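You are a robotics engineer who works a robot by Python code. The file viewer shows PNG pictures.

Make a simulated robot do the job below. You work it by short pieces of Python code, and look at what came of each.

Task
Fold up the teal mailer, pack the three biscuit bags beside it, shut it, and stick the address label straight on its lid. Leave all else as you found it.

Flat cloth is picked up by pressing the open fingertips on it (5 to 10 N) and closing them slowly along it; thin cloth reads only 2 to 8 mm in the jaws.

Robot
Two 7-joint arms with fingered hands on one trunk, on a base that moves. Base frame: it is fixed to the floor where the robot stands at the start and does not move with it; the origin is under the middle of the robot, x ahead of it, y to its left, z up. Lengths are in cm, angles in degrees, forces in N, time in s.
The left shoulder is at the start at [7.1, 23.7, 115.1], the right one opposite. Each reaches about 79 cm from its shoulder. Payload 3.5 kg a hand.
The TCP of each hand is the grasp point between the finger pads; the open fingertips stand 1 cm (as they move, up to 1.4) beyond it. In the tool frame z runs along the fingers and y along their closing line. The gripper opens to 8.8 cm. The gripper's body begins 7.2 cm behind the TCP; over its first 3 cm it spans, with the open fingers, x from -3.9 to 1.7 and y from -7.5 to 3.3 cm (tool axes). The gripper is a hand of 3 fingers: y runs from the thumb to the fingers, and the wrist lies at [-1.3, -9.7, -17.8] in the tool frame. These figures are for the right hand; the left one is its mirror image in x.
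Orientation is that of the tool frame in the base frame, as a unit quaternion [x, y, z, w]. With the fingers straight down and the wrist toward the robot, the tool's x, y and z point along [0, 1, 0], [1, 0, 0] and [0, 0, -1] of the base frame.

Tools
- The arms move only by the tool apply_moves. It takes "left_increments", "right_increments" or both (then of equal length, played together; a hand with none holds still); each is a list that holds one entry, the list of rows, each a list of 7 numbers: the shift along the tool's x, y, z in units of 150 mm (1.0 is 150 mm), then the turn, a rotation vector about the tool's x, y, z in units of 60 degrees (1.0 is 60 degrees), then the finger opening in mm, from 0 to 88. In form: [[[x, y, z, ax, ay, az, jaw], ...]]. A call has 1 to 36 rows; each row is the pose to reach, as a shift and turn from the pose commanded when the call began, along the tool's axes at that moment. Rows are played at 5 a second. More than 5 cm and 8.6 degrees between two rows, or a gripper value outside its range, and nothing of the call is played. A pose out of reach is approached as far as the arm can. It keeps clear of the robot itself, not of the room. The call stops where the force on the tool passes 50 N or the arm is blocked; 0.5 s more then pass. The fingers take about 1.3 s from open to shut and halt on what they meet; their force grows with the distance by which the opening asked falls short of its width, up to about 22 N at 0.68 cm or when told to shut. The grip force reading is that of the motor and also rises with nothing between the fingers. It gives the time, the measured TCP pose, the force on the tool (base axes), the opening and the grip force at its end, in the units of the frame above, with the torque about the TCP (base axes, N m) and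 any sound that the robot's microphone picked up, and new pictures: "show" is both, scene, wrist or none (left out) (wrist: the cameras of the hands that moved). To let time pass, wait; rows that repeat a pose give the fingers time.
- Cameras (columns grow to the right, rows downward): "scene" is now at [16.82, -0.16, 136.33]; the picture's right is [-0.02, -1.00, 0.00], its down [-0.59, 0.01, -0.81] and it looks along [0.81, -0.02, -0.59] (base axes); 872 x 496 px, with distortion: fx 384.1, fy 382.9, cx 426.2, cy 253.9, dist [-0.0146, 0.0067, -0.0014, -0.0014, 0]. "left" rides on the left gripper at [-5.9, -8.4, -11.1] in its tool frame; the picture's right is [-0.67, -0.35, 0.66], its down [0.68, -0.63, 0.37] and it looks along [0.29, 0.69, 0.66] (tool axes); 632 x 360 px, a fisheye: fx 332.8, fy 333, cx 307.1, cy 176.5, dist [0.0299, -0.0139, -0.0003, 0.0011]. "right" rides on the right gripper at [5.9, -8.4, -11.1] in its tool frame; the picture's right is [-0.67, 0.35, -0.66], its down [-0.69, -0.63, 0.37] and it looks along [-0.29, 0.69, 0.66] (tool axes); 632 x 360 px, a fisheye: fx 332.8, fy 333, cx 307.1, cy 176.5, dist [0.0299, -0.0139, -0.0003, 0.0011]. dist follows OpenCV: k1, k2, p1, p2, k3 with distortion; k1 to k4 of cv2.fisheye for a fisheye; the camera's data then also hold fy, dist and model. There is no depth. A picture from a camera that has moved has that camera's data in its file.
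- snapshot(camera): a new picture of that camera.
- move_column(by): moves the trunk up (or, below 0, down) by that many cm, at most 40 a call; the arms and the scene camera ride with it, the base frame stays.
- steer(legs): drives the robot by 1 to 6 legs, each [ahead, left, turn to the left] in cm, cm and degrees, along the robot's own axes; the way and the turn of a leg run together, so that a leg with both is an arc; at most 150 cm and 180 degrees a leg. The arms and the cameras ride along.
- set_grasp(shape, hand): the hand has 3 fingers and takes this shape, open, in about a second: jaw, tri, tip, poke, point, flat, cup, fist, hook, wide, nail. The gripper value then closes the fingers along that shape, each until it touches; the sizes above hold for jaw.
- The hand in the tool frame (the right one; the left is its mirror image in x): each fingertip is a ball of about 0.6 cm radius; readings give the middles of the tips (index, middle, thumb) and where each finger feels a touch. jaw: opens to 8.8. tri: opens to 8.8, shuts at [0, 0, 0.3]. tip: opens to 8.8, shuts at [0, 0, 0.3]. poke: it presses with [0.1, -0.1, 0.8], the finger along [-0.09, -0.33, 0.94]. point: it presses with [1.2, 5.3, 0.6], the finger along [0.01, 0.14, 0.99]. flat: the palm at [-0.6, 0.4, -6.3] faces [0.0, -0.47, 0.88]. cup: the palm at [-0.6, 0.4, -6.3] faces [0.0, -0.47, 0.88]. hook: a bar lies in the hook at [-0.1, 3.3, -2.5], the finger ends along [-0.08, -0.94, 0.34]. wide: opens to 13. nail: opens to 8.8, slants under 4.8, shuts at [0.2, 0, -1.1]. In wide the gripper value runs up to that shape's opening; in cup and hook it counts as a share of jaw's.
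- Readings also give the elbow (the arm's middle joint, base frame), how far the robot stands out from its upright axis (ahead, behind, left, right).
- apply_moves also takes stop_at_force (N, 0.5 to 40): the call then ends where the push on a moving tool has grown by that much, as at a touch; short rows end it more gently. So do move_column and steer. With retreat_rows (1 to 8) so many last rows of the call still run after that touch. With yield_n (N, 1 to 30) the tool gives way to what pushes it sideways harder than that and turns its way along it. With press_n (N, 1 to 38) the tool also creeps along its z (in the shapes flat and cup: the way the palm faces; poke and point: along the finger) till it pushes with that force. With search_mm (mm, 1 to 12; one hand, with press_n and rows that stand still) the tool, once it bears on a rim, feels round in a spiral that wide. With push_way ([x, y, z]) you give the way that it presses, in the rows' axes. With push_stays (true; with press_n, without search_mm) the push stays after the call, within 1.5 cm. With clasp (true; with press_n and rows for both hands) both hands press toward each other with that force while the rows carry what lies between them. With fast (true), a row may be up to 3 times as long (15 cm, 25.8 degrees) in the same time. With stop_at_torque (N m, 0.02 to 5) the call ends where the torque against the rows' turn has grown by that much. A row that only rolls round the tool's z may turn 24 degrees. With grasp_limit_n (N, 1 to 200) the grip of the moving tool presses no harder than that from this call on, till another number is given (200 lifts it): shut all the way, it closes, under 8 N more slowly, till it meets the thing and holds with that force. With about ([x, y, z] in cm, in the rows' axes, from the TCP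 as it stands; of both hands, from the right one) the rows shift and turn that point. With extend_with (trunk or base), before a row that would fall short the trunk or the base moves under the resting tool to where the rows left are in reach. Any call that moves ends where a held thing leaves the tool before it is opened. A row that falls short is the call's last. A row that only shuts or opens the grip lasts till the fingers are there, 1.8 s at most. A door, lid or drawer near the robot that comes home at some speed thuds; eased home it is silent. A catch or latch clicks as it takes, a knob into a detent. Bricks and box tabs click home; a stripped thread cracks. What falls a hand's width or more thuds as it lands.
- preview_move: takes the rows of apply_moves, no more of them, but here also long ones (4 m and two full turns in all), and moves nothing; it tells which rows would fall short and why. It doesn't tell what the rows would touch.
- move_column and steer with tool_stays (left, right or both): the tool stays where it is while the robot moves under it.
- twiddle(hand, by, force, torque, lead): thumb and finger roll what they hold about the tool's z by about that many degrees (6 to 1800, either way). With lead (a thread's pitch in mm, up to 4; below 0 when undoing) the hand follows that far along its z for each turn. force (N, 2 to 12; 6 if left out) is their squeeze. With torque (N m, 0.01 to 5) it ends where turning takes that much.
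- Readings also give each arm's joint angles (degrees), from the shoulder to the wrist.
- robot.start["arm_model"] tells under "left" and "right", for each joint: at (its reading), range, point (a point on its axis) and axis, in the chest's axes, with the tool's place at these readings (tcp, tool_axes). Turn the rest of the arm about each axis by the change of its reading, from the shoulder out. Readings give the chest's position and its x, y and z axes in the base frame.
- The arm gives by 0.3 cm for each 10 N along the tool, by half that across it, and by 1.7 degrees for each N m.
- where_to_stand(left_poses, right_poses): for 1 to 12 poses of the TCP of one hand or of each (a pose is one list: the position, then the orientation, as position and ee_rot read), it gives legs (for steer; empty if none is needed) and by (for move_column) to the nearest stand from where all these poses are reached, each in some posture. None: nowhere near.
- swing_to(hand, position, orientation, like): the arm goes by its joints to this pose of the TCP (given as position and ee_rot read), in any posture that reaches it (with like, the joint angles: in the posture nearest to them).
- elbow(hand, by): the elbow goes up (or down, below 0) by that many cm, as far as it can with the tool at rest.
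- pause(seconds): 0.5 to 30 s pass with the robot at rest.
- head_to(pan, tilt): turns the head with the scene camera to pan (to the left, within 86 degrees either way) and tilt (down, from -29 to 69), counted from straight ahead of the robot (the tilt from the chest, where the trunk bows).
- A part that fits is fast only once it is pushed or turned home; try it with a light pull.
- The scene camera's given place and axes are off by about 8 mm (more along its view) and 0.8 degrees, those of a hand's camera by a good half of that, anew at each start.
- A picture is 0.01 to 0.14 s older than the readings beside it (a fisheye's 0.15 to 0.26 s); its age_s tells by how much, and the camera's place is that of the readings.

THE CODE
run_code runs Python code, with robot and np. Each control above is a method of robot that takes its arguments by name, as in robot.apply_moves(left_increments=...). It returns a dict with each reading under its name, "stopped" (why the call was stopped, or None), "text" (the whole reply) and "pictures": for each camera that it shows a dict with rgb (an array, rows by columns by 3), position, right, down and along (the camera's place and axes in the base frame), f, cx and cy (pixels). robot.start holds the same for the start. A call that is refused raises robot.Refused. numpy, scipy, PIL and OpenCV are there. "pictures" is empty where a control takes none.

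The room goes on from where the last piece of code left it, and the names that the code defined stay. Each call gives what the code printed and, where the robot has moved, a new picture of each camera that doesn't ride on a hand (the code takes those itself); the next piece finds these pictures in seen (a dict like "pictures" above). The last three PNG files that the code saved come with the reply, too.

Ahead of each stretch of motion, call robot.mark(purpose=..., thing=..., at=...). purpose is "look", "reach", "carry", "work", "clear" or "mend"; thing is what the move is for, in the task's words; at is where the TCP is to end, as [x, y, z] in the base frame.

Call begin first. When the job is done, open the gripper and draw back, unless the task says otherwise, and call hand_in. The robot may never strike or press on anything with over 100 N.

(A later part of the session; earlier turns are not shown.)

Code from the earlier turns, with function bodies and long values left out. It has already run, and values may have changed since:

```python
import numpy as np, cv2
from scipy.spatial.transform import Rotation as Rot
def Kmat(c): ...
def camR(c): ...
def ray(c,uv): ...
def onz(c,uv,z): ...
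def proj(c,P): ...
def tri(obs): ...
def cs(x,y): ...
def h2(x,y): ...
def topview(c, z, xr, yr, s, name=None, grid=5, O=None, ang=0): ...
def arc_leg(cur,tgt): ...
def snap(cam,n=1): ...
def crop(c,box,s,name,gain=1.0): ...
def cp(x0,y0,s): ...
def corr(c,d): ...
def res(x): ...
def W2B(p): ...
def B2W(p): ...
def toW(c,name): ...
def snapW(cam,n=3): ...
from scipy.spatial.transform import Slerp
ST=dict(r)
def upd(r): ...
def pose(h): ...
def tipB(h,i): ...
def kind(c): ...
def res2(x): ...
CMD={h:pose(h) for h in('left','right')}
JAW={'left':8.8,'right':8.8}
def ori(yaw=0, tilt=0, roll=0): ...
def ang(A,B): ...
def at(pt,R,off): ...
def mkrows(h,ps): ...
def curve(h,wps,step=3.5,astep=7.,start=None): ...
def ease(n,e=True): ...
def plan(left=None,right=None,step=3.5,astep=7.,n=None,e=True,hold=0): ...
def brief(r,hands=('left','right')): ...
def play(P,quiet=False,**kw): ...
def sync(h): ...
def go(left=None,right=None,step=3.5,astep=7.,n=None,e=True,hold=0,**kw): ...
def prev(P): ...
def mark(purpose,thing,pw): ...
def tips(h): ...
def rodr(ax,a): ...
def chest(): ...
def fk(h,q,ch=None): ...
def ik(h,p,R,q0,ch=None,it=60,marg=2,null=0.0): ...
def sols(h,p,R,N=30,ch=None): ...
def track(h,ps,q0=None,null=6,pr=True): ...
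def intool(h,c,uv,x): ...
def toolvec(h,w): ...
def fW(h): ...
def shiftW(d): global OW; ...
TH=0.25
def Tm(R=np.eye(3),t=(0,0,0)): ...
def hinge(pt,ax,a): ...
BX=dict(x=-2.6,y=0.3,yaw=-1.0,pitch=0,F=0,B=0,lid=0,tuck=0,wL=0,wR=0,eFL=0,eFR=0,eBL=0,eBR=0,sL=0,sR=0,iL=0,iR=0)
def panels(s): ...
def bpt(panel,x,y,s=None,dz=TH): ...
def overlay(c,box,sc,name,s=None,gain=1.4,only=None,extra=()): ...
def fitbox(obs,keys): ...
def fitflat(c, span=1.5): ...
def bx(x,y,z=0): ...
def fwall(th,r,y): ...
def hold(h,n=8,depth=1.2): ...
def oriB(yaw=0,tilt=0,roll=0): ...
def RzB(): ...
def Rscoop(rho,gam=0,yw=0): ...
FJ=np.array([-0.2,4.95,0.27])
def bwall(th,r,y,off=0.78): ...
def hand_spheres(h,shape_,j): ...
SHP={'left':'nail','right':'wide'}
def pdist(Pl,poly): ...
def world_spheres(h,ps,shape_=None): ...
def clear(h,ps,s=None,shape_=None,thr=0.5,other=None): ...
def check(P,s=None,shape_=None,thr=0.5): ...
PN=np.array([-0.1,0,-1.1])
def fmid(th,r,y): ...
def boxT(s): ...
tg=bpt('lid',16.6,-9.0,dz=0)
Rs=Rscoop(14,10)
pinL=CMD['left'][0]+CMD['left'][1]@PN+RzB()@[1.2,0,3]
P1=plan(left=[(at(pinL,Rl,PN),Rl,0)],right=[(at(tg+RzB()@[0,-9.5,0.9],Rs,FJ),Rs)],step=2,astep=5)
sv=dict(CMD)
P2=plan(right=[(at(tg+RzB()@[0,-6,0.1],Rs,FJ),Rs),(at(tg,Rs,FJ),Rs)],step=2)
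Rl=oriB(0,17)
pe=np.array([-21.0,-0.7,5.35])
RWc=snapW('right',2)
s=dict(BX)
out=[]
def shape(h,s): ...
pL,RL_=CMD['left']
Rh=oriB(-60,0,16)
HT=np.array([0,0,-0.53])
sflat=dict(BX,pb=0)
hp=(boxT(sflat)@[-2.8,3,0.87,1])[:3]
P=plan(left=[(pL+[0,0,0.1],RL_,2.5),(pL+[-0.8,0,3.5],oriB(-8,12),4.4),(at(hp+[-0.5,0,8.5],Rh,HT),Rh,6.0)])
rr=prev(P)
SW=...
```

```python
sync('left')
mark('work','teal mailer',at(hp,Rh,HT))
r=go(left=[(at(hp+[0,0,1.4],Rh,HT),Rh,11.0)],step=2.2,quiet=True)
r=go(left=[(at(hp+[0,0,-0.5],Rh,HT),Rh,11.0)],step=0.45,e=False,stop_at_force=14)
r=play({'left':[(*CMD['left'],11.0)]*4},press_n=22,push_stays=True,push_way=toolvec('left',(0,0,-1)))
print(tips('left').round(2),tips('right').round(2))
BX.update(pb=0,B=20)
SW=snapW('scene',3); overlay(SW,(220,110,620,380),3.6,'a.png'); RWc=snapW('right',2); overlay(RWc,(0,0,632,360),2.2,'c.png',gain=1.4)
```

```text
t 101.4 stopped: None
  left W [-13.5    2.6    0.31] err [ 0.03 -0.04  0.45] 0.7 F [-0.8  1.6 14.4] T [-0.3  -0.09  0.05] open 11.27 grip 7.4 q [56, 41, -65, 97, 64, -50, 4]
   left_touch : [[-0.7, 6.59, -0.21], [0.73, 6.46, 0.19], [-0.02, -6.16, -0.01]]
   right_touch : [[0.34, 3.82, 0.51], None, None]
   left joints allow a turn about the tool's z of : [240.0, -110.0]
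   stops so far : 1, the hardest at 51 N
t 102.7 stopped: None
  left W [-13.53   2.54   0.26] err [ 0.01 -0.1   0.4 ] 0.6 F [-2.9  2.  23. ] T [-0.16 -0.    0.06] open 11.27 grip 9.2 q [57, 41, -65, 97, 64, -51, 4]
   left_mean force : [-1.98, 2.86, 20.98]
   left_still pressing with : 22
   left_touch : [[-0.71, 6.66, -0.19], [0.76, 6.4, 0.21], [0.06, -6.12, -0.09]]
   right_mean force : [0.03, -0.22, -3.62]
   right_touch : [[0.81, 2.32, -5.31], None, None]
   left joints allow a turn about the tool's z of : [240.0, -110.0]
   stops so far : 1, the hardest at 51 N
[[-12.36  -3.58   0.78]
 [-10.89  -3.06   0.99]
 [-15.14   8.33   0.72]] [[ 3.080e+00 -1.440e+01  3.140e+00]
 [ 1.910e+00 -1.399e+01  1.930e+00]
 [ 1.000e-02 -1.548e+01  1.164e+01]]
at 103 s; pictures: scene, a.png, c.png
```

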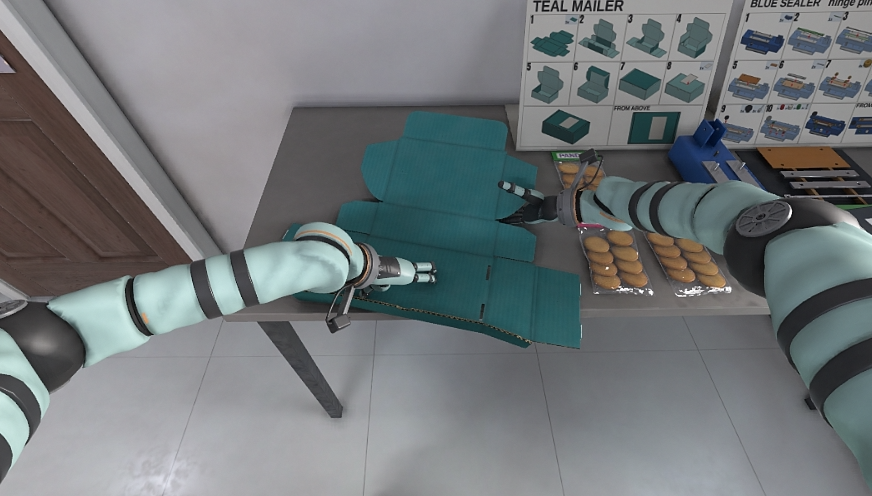

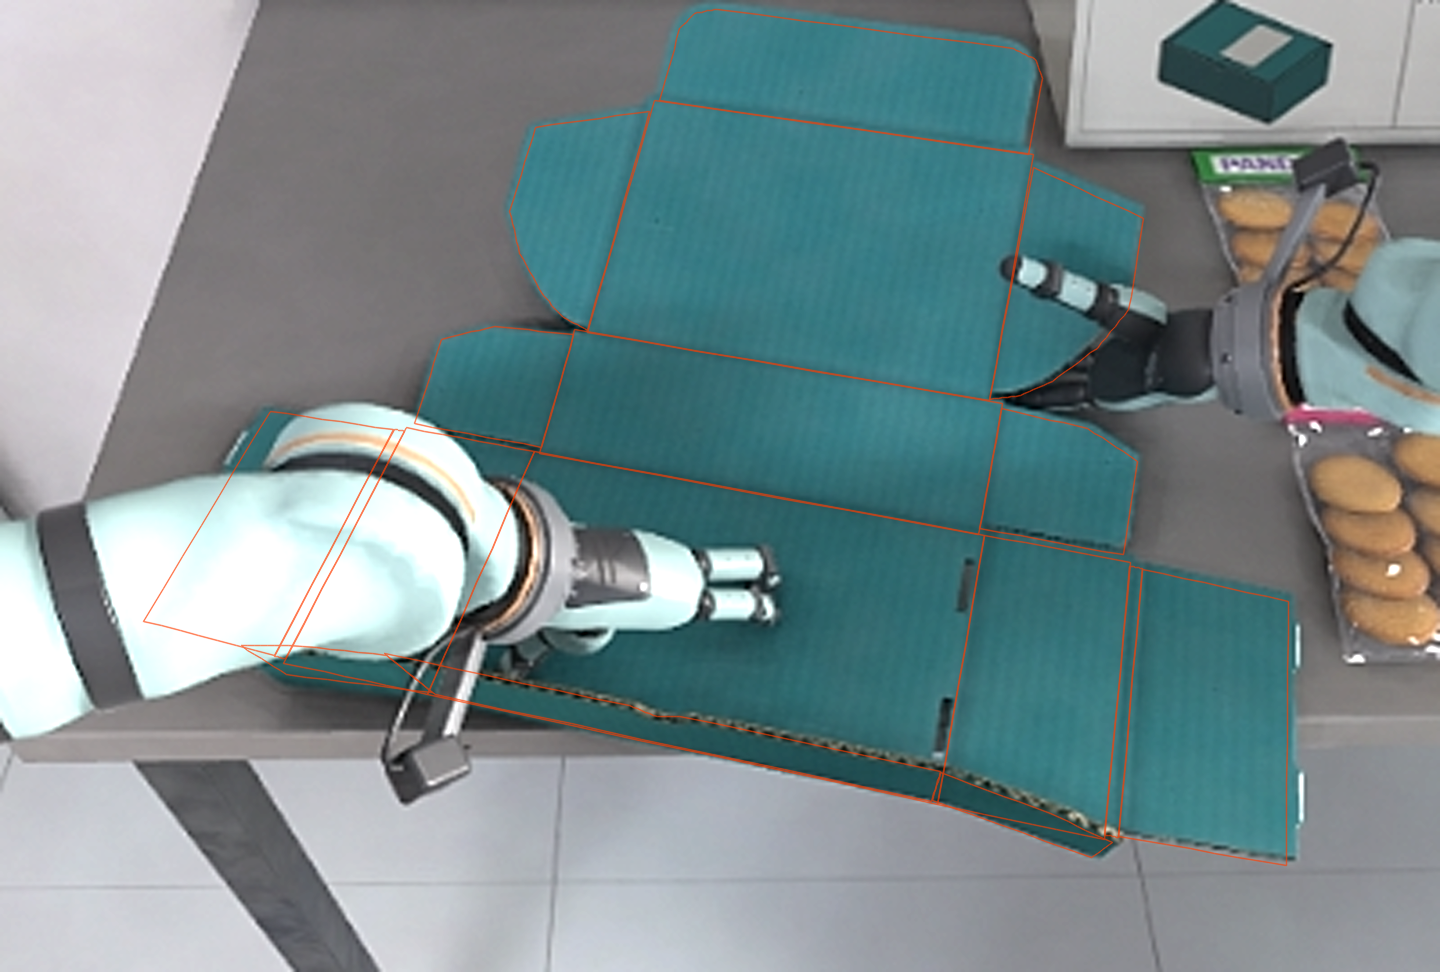

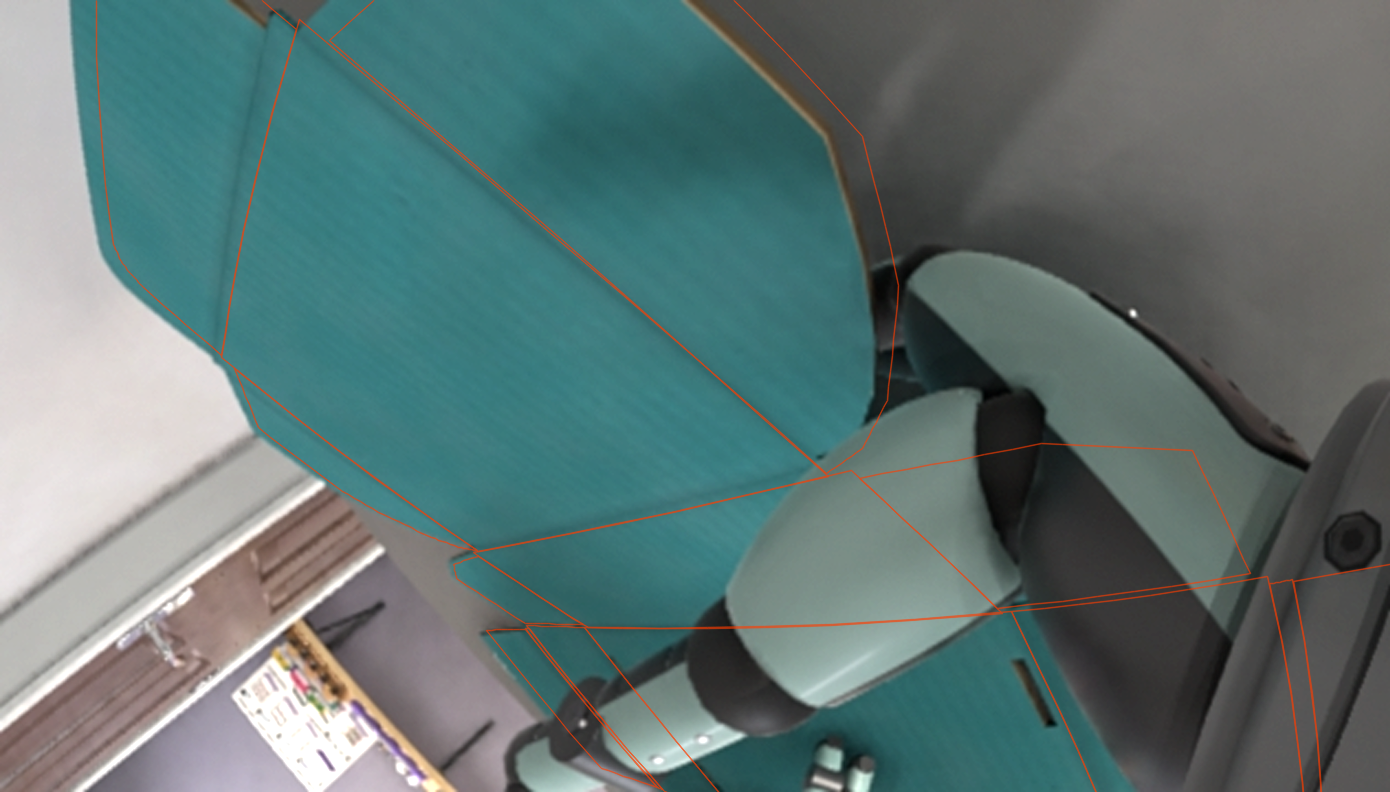

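```python
BX.update(x=-11.55,y=-1.05,yaw=-13.8)
FMd=np.array([-0.95,4.94,0.34])
keys=[(30,26,14),(45,38,17),(62,50,18),(80,60,18),(98,67,18),(114,72,17)]
def bpose(th,rho,gam,r_=8.6,y=-8.8): R_=Rscoop(rho,gam); return (at(bwall(th,r_,y,0.76),R_,FMd),R_,8.8)
arcB=[bpose(*k) for k in keys]
for k,p_ in zip(keys,arcB): print(k,clear('right',p_,dict(BX,B=k[0]),thr=0.2,other=(*CMD['left'],11)))
P=plan(right=arcB,step=1.8,astep=5,hold=2); rr=prev(P)
if 'every row' in rr['text']:
    mark('work','teal mailer',arcB[-1][0])
    r=play(P); print(tips('right').round(2))
    BX.update(B=114)
    SW=snapW('scene',3); overlay(SW,(220,90,620,380),3.4,'a.png'); RWc=snapW('right',2); overlay(RWc,(0,0,632,360),2.2,'c.png',gain=1.4)
```

```text
(30, 26, 14) {('index', 'lid'): 0.1, ('middle', 'lid'): 0.1, ('index', 'wR'): -0.5, ('middle', 'wR'): 0.2}
(45, 38, 17) {('middle', 'lid'): 0.1, ('index', 'wR'): -0.1}
(62, 50, 18) {('middle', 'lid'): 0.1, ('index', 'wR'): 0.1}
(80, 60, 18) {('middle', 'lid'): 0.1}
(98, 67, 18) {('middle', 'lid'): 0.1}
(114, 72, 17) {('middle', 'lid'): 0.1}
every row is in reach
right fingertips at the last pose, as now bent (base frame): [[79.6, 36.8, 87.7], [80.1, 36.8, 86.2], [71.1, 38.8, 90.0]]
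t 109.2 stopped: None
  right W [-13.46 -11.19  10.84] err [-0.11  0.3   0.22] 0.6 F [ 1.2 -0.   0.8] T [ 0.04 -0.09  0.  ] open 8.0 grip 0.1 q [59, 60, -87, 95, -109, -32, -60]
   left_mean force : [-2.17, 3.41, 21.93]
   left_still pressing with : 22
   left_touch : [[-0.67, 6.62, -0.08], [0.71, 6.38, 0.13], [0.17, -6.23, -0.02]]
   right_mean force : [1.47, -0.71, 0.12]
   right_touch : [[0.08, 3.21, 0.62], [-1.24, 4.73, 0.38], None]
   right joints allow a turn about the tool's z of : [140.0, -100.0]
   stops so far : 1, the hardest at 51 N
[[ -9.81 -10.46  10.18]
 [ -8.97 -10.59   8.5 ]
 [-18.26 -11.43  12.29]]
at 110 s; pictures: scene, a.png, c.png
```

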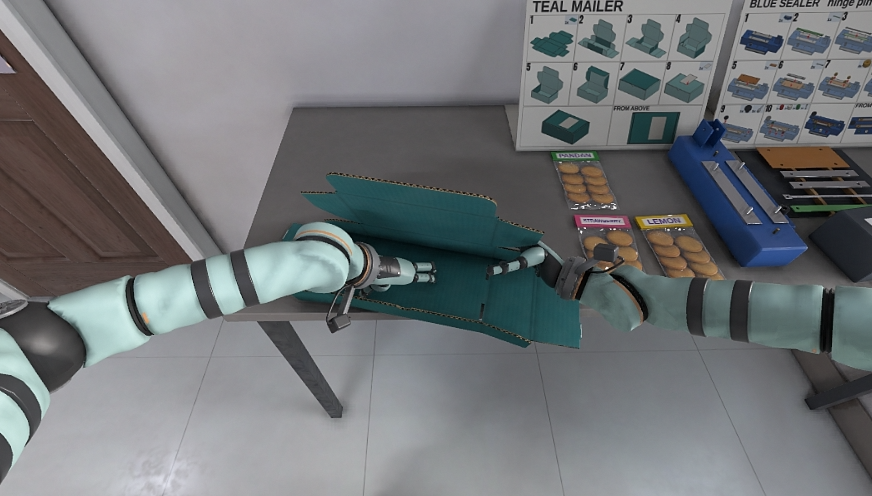

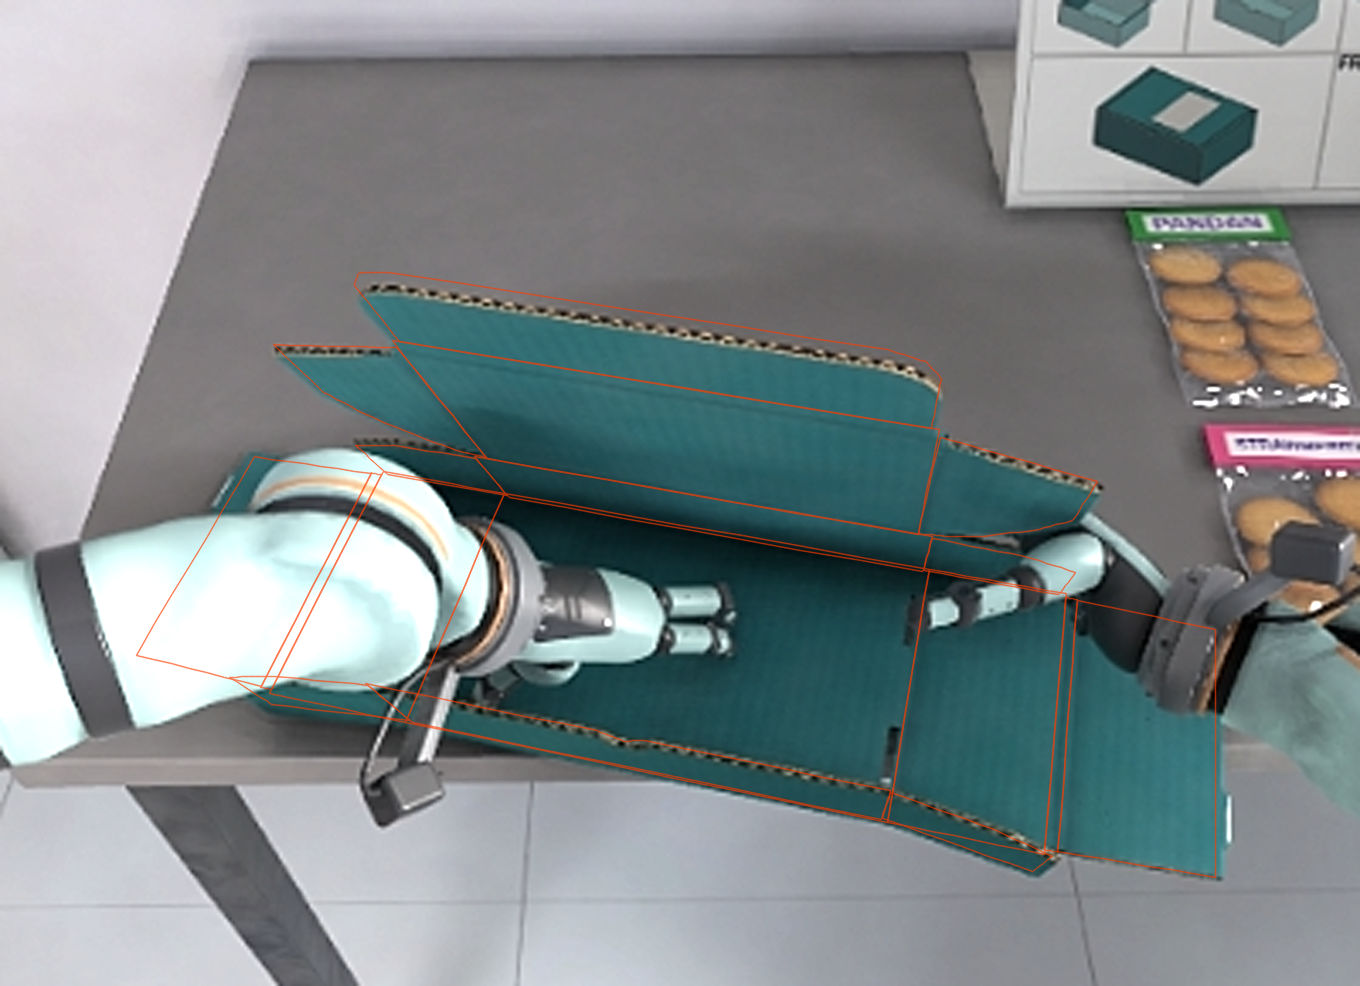

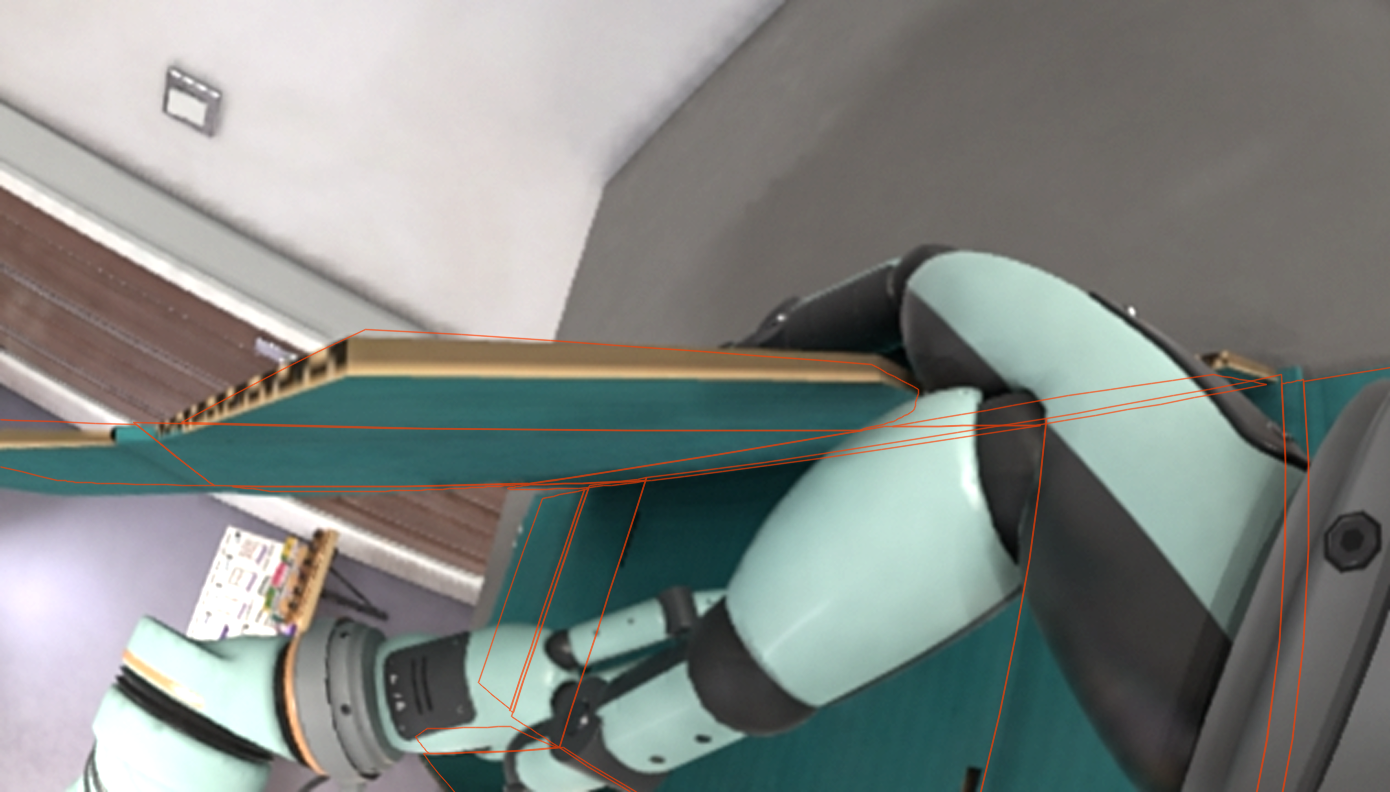

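```python
BX.update(lid=2,wR=2)
sync('left'); pL,RL_=CMD['left']; pm=pose('left')[0]
Lw=[(pm+[0,0,1.2]+RzB()@[-0.2,1.0,0],RL_,10.0),(pm+[0,0,1.8]+RzB()@[-0.8,15.5,0],oriB(-68,0,14),9.0)]
PL=plan(left=Lw); check(PL,dict(BX,B=119),thr=0.3)
for k in [(119,73,17,8.6,-8.9),(128,76,14,8.6,-9.2),(139,78,12,8.6,-9.5),(139,84,12,8.6,-9.5),(139,78,6,8.6,-9.5)]:
    print(k,clear('right',bpose(*k),dict(BX,B=k[0]),thr=0.5),clear('left',PL['left'][-1],dict(BX,B=k[0]),thr=1.0))
prev(PL)
```

```text
left 6 rows; near: {}
(119, 73, 17, 8.6, -8.9) {('middle', 'lid'): 0.1, ('middle', 'wR'): 0.4, ('thenar', 'wR'): 0.4, ('palm', 'wR'): 0.5, ('middle', 'eBR'): 0.5} {('index', 'sL'): 0.9}
(128, 76, 14, 8.6, -9.2) {('middle', 'B'): 0.4, ('middle', 'lid'): 0.1, ('middle', 'wR'): 0.3, ('thenar', 'wR'): 0.1, ('palm', 'wR'): 0.4} {('index', 'sL'): 0.9}
(139, 78, 12, 8.6, -9.5) {('middle', 'B'): 0.3, ('middle', 'lid'): 0.1, ('middle', 'wR'): 0.2, ('thenar', 'wR'): -0.5, ('palm', 'wR'): 0.5, ('middle', 'eBR'): 0.4} {('index', 'wL'): 0.6, ('middle', 'wL'): -1.0, ('palm', 'wL'): -1.4, ('index', 'sL'): 0.9}
(139, 84, 12, 8.6, -9.5) {('middle', 'B'): 0.4, ('middle', 'lid'): 0.1, ('middle', 'wR'): 0.3, ('thenar', 'wR'): 0.1, ('palm', 'wR'): 0.4, ('middle', 'eBR'): 0.5} {('index', 'wL'): 0.6, ('middle', 'wL'): -1.0, ('palm', 'wL'): -1.4, ('index', 'sL'): 0.9}
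(139, 78, 6, 8.6, -9.5) {('middle', 'B'): 0.3, ('middle', 'lid'): 0.1, ('middle', 'wR'): -0.2, ('thenar', 'wR'): -0.4, ('palm', 'wR'): -0.2, ('middle', 'eBR'): 0.4} {('index', 'wL'): 0.6, ('middle', 'wL'): -1.0, ('palm', 'wL'): -1.4, ('index', 'sL'): 0.9}
every row is in reach
left fingertips at the last pose, as now bent (base frame): [[86.2, 58.2, 80.4], [87.6, 58.1, 80.5], [89.0, 70.1, 80.6]]
at 110 s; pictures: scene
```

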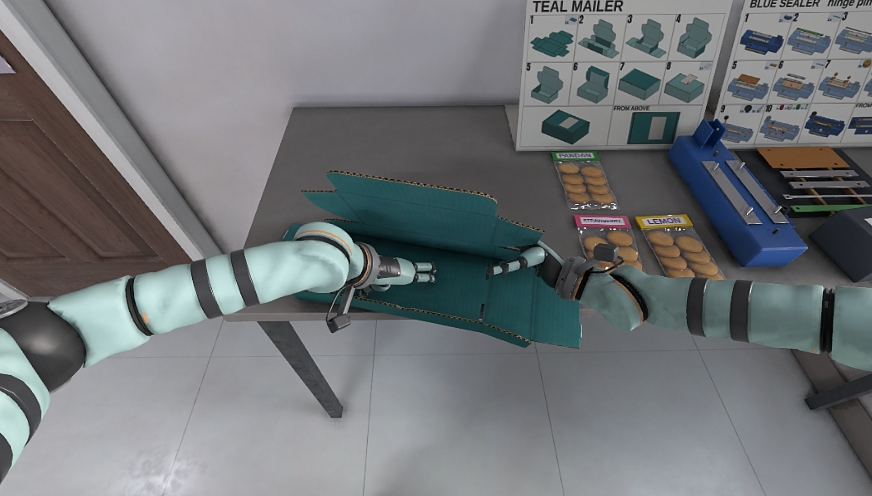

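```python
k=bpose(119,74,17,8.6,-8.9); mark('work','teal mailer',k[0])
r=go(right=[k],step=1.0,e=False,quiet=True)
Lw=[(pm+[0,0,1.2]+RzB()@[-0.2,1.0,0],RL_,10.0),(pm+[0,0,1.8]+RzB()@[-1.0,18.5,0],oriB(-68,0,14),9.0)]
CMD['left']=(pm,RL_)
mark('clear','teal mailer',Lw[-1][0])
r=go(left=Lw)
BX['B']=119
SW=snapW('scene',3); overlay(SW,(220,90,620,380),3.4,'a.png')
print(fW('right'),ST.get('right_touch'))
```

```text
t 113.1 stopped: None
  left W [-10.02  20.97   1.5 ] err [ 0.1   0.24 -0.56] 0.8 F [-0.4  0.6  0.6] T [-0.01 -0.   -0.01] open 8.87 grip 0.0 q [53, 61, -59, 86, 112, -50, -51]
   left joints allow a turn about the tool's z of : [210.0, -20.0]
   stops so far : 1, the hardest at 51 N
[ 0.42874123  1.20672323 -0.2       ] [None, [-1.19, 4.73, 0.44], None]
at 113 s; pictures: scene, a.png
```

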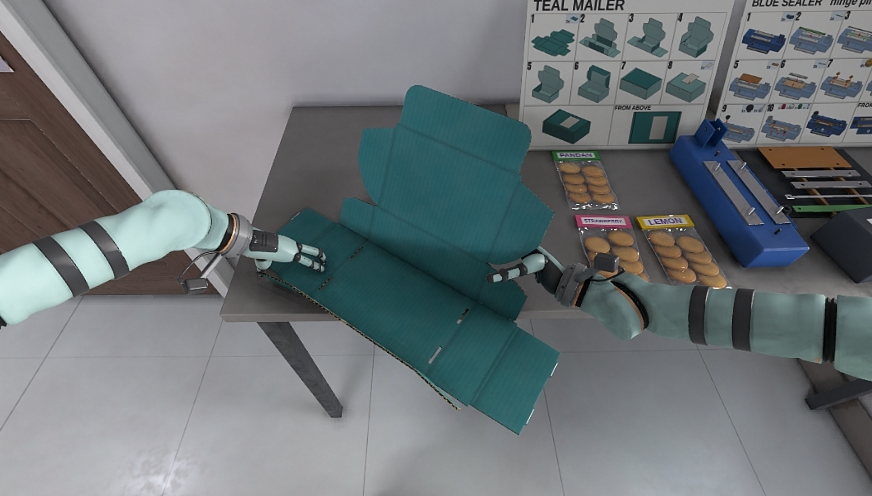

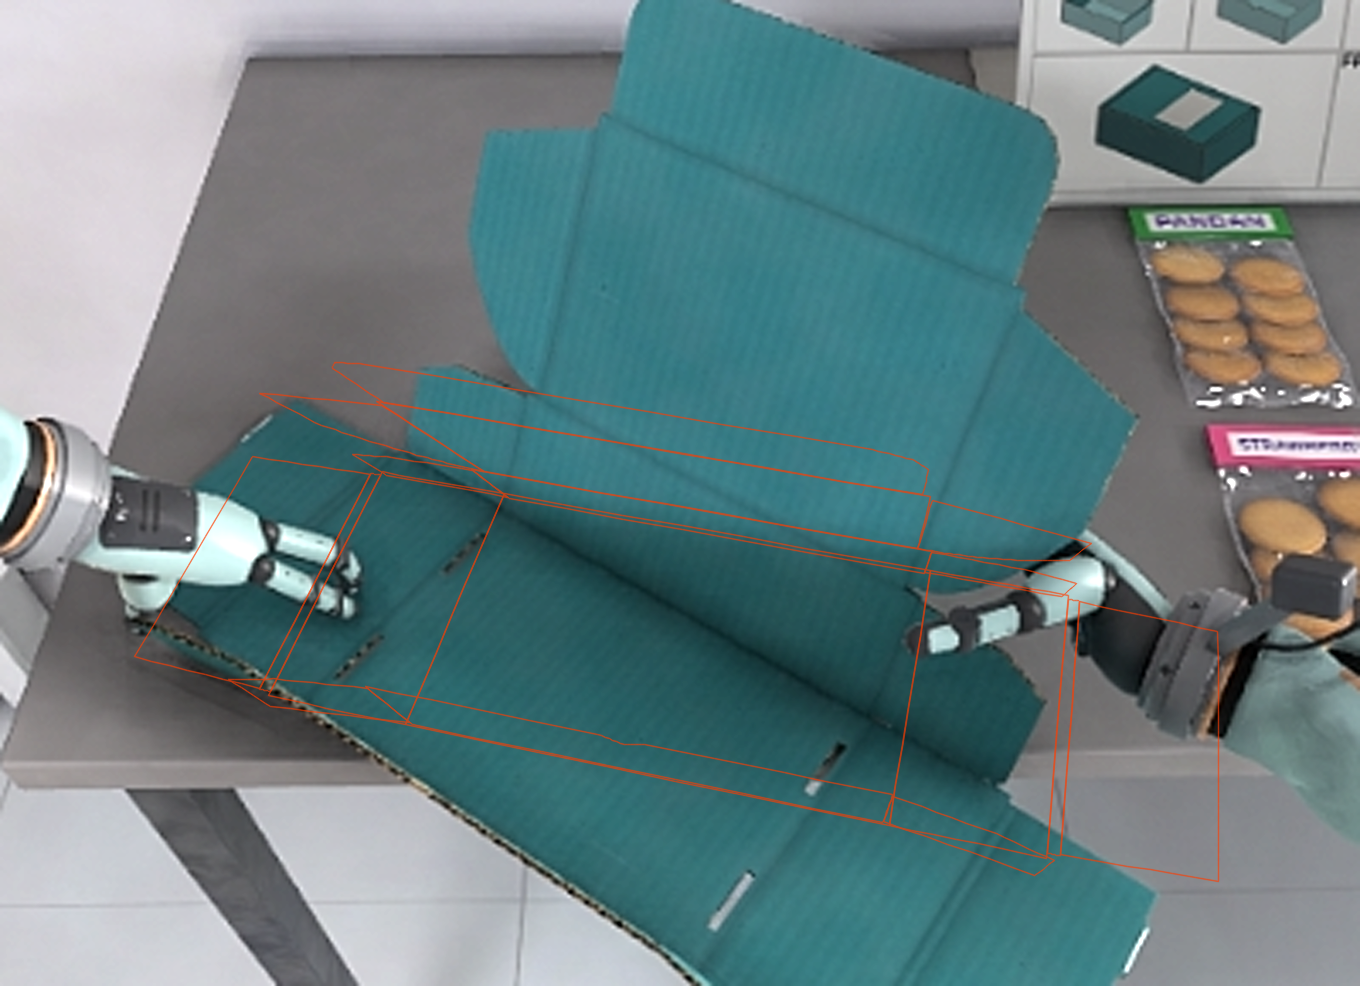

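```python
SW=snapW('scene',4); LW=snapW('left',2); RWc=snapW('right',2)
a=cp(220,90,3.4)
BX.update(x=-17,y=2,yaw=-35,B=65,lid=0,wR=0,F=70)
ob=[(SW,a(302,400),'iL',7.05,27),(SW,a(1155,895),'iR',7.05,-27),(SW,(519,434),'iR',-7.05,-27),(SW,a(486,535),'base',5.6,11.4),(SW,a(445,573),'base',2.5,11.4),(SW,a(381,637),'base',-2.5,11.4),(SW,a(336,679),'base',-5.6,11.4),(SW,a(843,745),'base',5.6,-11.4),(SW,a(809,792),'base',2.5,-11.4),(SW,a(752,872),'base',-2.5,-11.4),(SW,a(712,928),'base',-5.6,-11.4),
(SW,a(603,115),'lid',30,10.9),(SW,a(1020,288),'lid',30,-10.9),(SW,a(535,392),'lid',15,11),(SW,a(910,588),'lid',15,-11),(SW,a(487,132),'wL',27.1,17.3),(SW,a(1138,417),'wR',27.1,-17.3),(SW,a(1045,703),'eBR',13.1,-18.9),(SW,a(420,790),'F',-13.9,0)]
fitbox(ob,['x','y','yaw','B','lid','F','wR'])
overlay(SW,(200,70,640,450),3,'a.png'); overlay(LW,(0,0,632,360),2.2,'b.png',gain=1.2); overlay(RWc,(0,0,632,360),2.2,'c.png',gain=1.4)
def com(s=None):
    T,G=panels(s or BX); M=0;C=0
    for k,g in G.items():
        m=cv2.moments(np.array(g,np.float32)); A=abs(m['m00']); c=(T[k]@[m['m10']/m['m00'],m['m01']/m['m00'],0,1])[:3]; M+=A;C=C+A*c
    return C/M,M
print(com(),tips('left').round(1),[ (np.linalg.inv(boxT(BX))@np.r_[t,1])[:3].round(1) for t in tips('left')],[ (np.linalg.inv(boxT(BX))@np.r_[t,1])[:3].round(1) for t in tips('right')])
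print(clear('left',(*pose('left'),9),thr=1),clear('right',(*pose('right'),8.8),thr=1))
```

```text
{'x': np.float64(-15.48), 'y': np.float64(3.5), 'yaw': np.float64(-35.41), 'B': np.float64(60.95), 'lid': np.float64(3.22), 'F': np.float64(74.4), 'wR': np.float64(-0.45)} res [-0.3  1.1 -0.1 -0.6 -1.6 -0.7 -0.3  0.3  0.6  0.1  0.4  0.   1.2 -0.1
 -0.2 -0.2 -0.2 -0.1 -0.6  0.2 -0.2 -0.5 -0.3  0.1  0.3  0.8  2.1  1.8
 -1.   0.3  0.4 -0.3 -0.1 -0.1 -0.4 -0.   6.5  1. ]
(array([-11.42027046,   0.61612607,   5.74329344]), 1940.354995913504) [[ -9.7  15.8   1.1]
 [ -8.5  16.    1.4]
 [-10.7  26.    1.5]] [array([-2.4, 13.4,  1.1]), array([-1.6, 14.2,  1.4]), array([-9.1, 21.1,  1.5])] [array([13.4, -7.9,  9.5]), array([12.8, -8. ,  8.2]), array([  5.7, -14.1,  11.8])]
{('thumb', 'eFL'): -0.1, ('thenar', 'eFL'): 0.2, ('index', 'sL'): 0.3, ('middle', 'sL'): 0.6, ('index', 'table'): 0.6, ('middle', 'table'): 0.8, ('thumb', 'table'): 0.8} {('index', 'lid'): -0.2, ('middle', 'lid'): 0.1, ('index', 'wR'): 0.9, ('thenar', 'wR'): 0.7, ('palm', 'wR'): 0.6}
at 113 s; pictures: a.png, b.png, c.png
```

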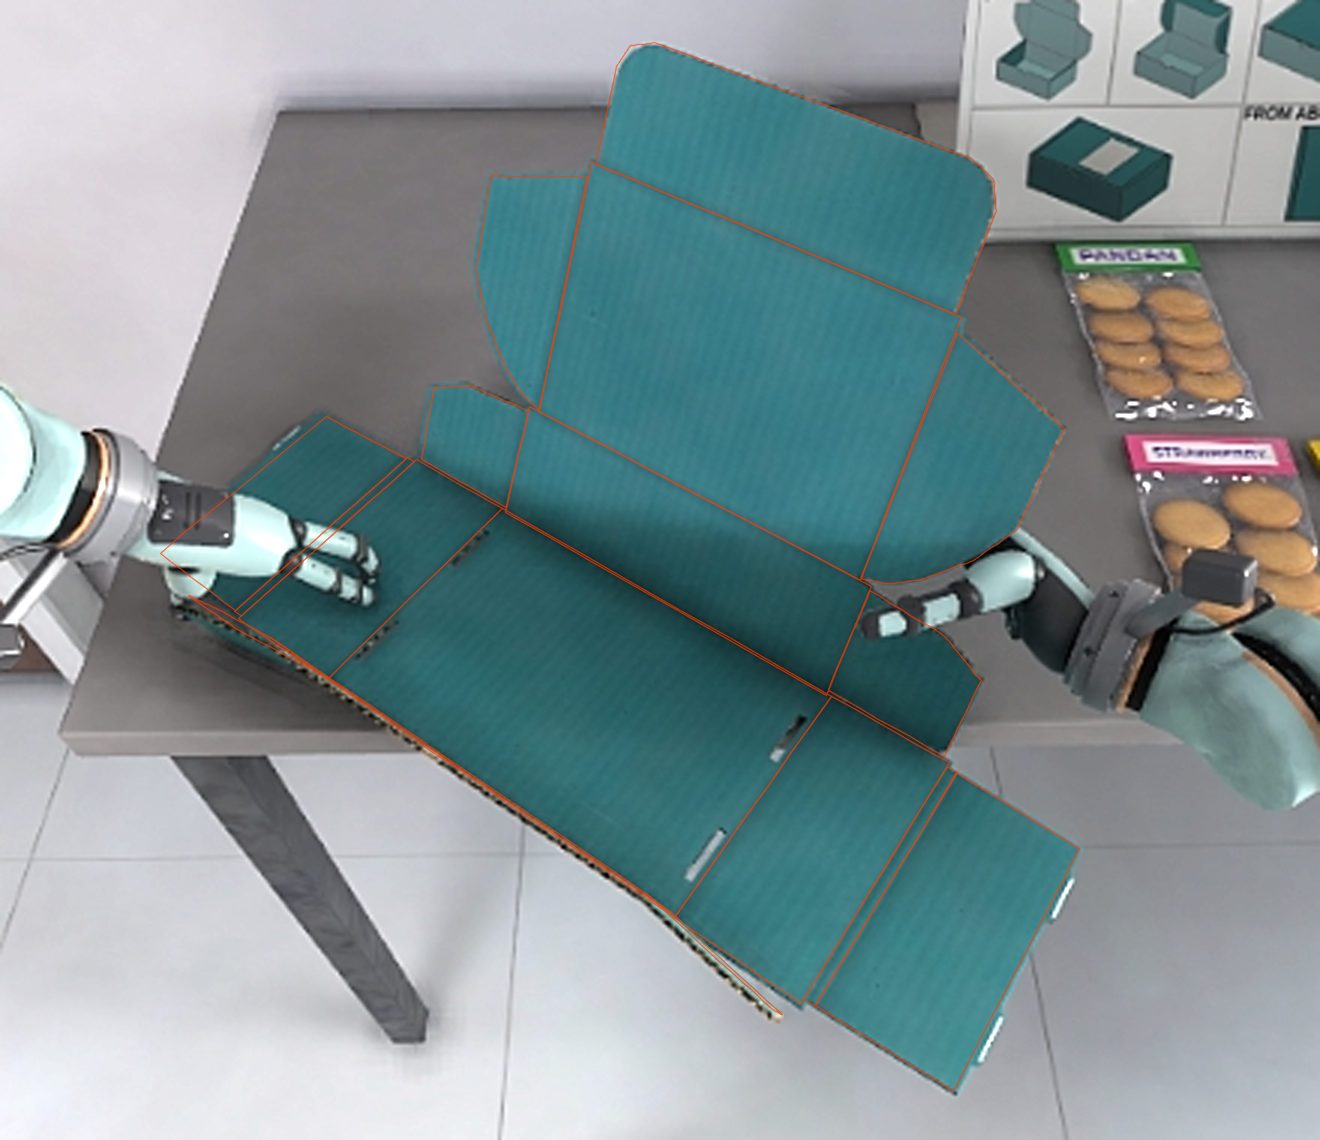

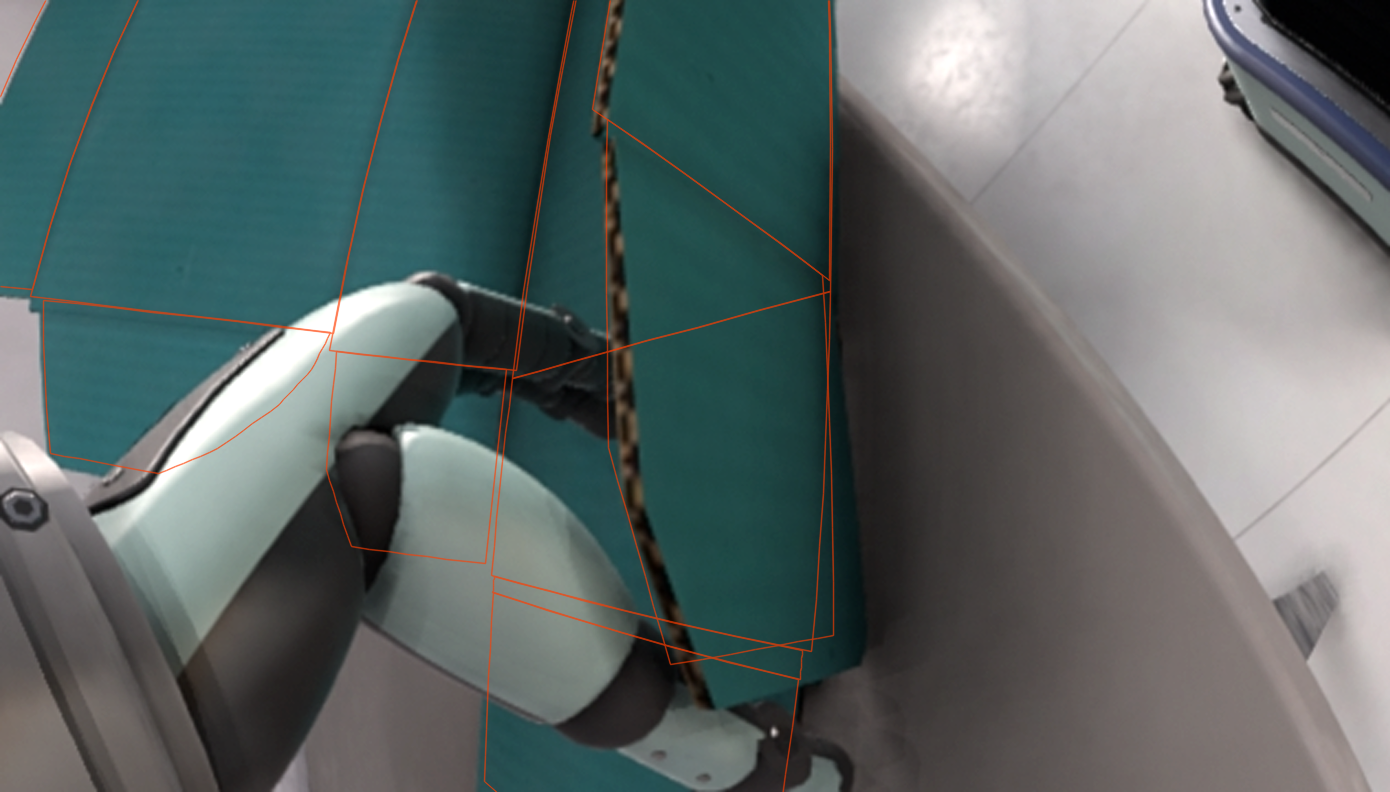

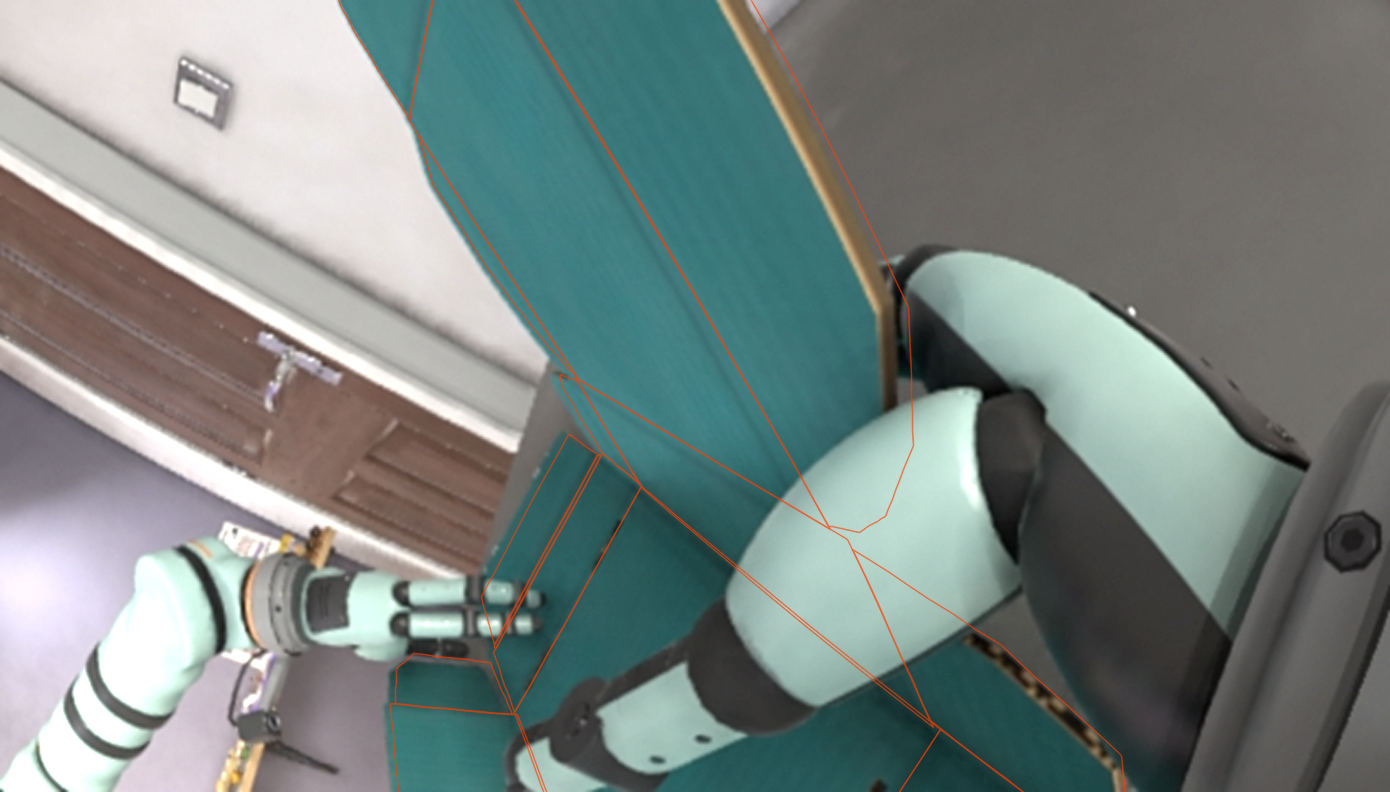

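```python
sync('left'); sync('right')
BX.update(eFL=-10)
pL,RL_=CMD['left']
Lw=[(pL+[0.3,1.6,2.5],RL_,8.5),(pL+[-3,3,9],ori(-70,0,5),4.0)]
pinR=bpt('lid',16.7,-9.3,dz=TH/2)
sv=BX['yaw']; BX['yaw']=-22; Rq=Rscoop(63,0); BX['yaw']=sv
PJ=np.array([-0.2,0,0.3])
ps=[]
p0,R0_=CMD['right']; f0=p0+R0_@FJ
f1=pinR+bpt('lid',16.7,-9.3,dz=-0.75)-bpt('lid',16.7,-9.3,dz=TH/2)
sl=Slerp([0,1],Rot.from_matrix([R0_,Rq]))
for t in np.arange(1,9)/8:
    j=8.8-7.4*t; R_=sl(t).as_matrix(); ps.append((at(f0*(1-t)+f1*t,R_,[-0.2,j/2+0.55,0.3]),R_,j))
ps+=[(at(pinR,Rq,PJ),Rq,0.0)]
P={'right':ps,'left':plan(left=Lw,n=9)['left']}
check(P,thr=0.2); rr=prev(P)
if 'every row' in rr['text']:
    mark('mend','teal mailer',ps[-1][0])
    r=play(P,grasp_limit_n=10)
    r=play({'right':[ps[-1]]*2},quiet=True); print(ST['right_opening'],ST['right_gripper_force'],ST.get('right_touch'))
    SW=snapW('scene',3); overlay(SW,(200,70,640,450),3,'a.png')
```

```text
right 9 rows; near: {'index-lid': [-0.2, 0, 8], 'middle-lid': [-0.2, 0, 8], 'thenar-wR': [-0.8, 6, 8], 'thumb-lid': [-0.3, 8, 8], 'thumb-wR': [-0.1, 8, 8]}
left 9 rows; near: {}
every row is in reach
left fingertips at the last pose, as now bent (base frame): [[87.1, 65.5, 88.1], [88.5, 65.5, 88.1], [87.5, 75.7, 88.3]]
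right fingertips at the last pose, as now bent (base frame): [[81.4, 33.8, 84.1], [80.9, 34.3, 82.9], [74.3, 39.7, 88.3]]
t 116.0 stopped: None
  right W [-11.18 -11.47   8.01] err [-0.03 -0.15 -0.25] 0.3 F [-0.2 -0.4  0.5] T [-0.02  0.   -0.03] open 0.35 grip 7.0 q [49, 56, -76, 105, -35, -34, -128]
  left W [-12.98  23.89  10.51] err [ 0.04 -0.08  0.01] 0.4 F [-0.6 -0.7 -0.1] T [-0.01 -0.04 -0.01] open 4.01 grip 0.0 q [58, 75, -58, 99, 120, -55, -30]
   right_touch : [[0.62, 0.37, 0.39], [-0.91, 0.12, 0.34], [-0.08, -0.1, 0.05]]
   left joints allow a turn about the tool's z of : [220.0, -120.0]
   right joints allow a turn about the tool's z of : [360.0, -200.0]
   stops so far : 1, the hardest at 51 N
0.06 9.2 [[0.55, 0.27, 0.35], [-0.93, 0.01, 0.4], [0.02, -0.11, 0.1]]
at 117 s; pictures: scene, a.png
```

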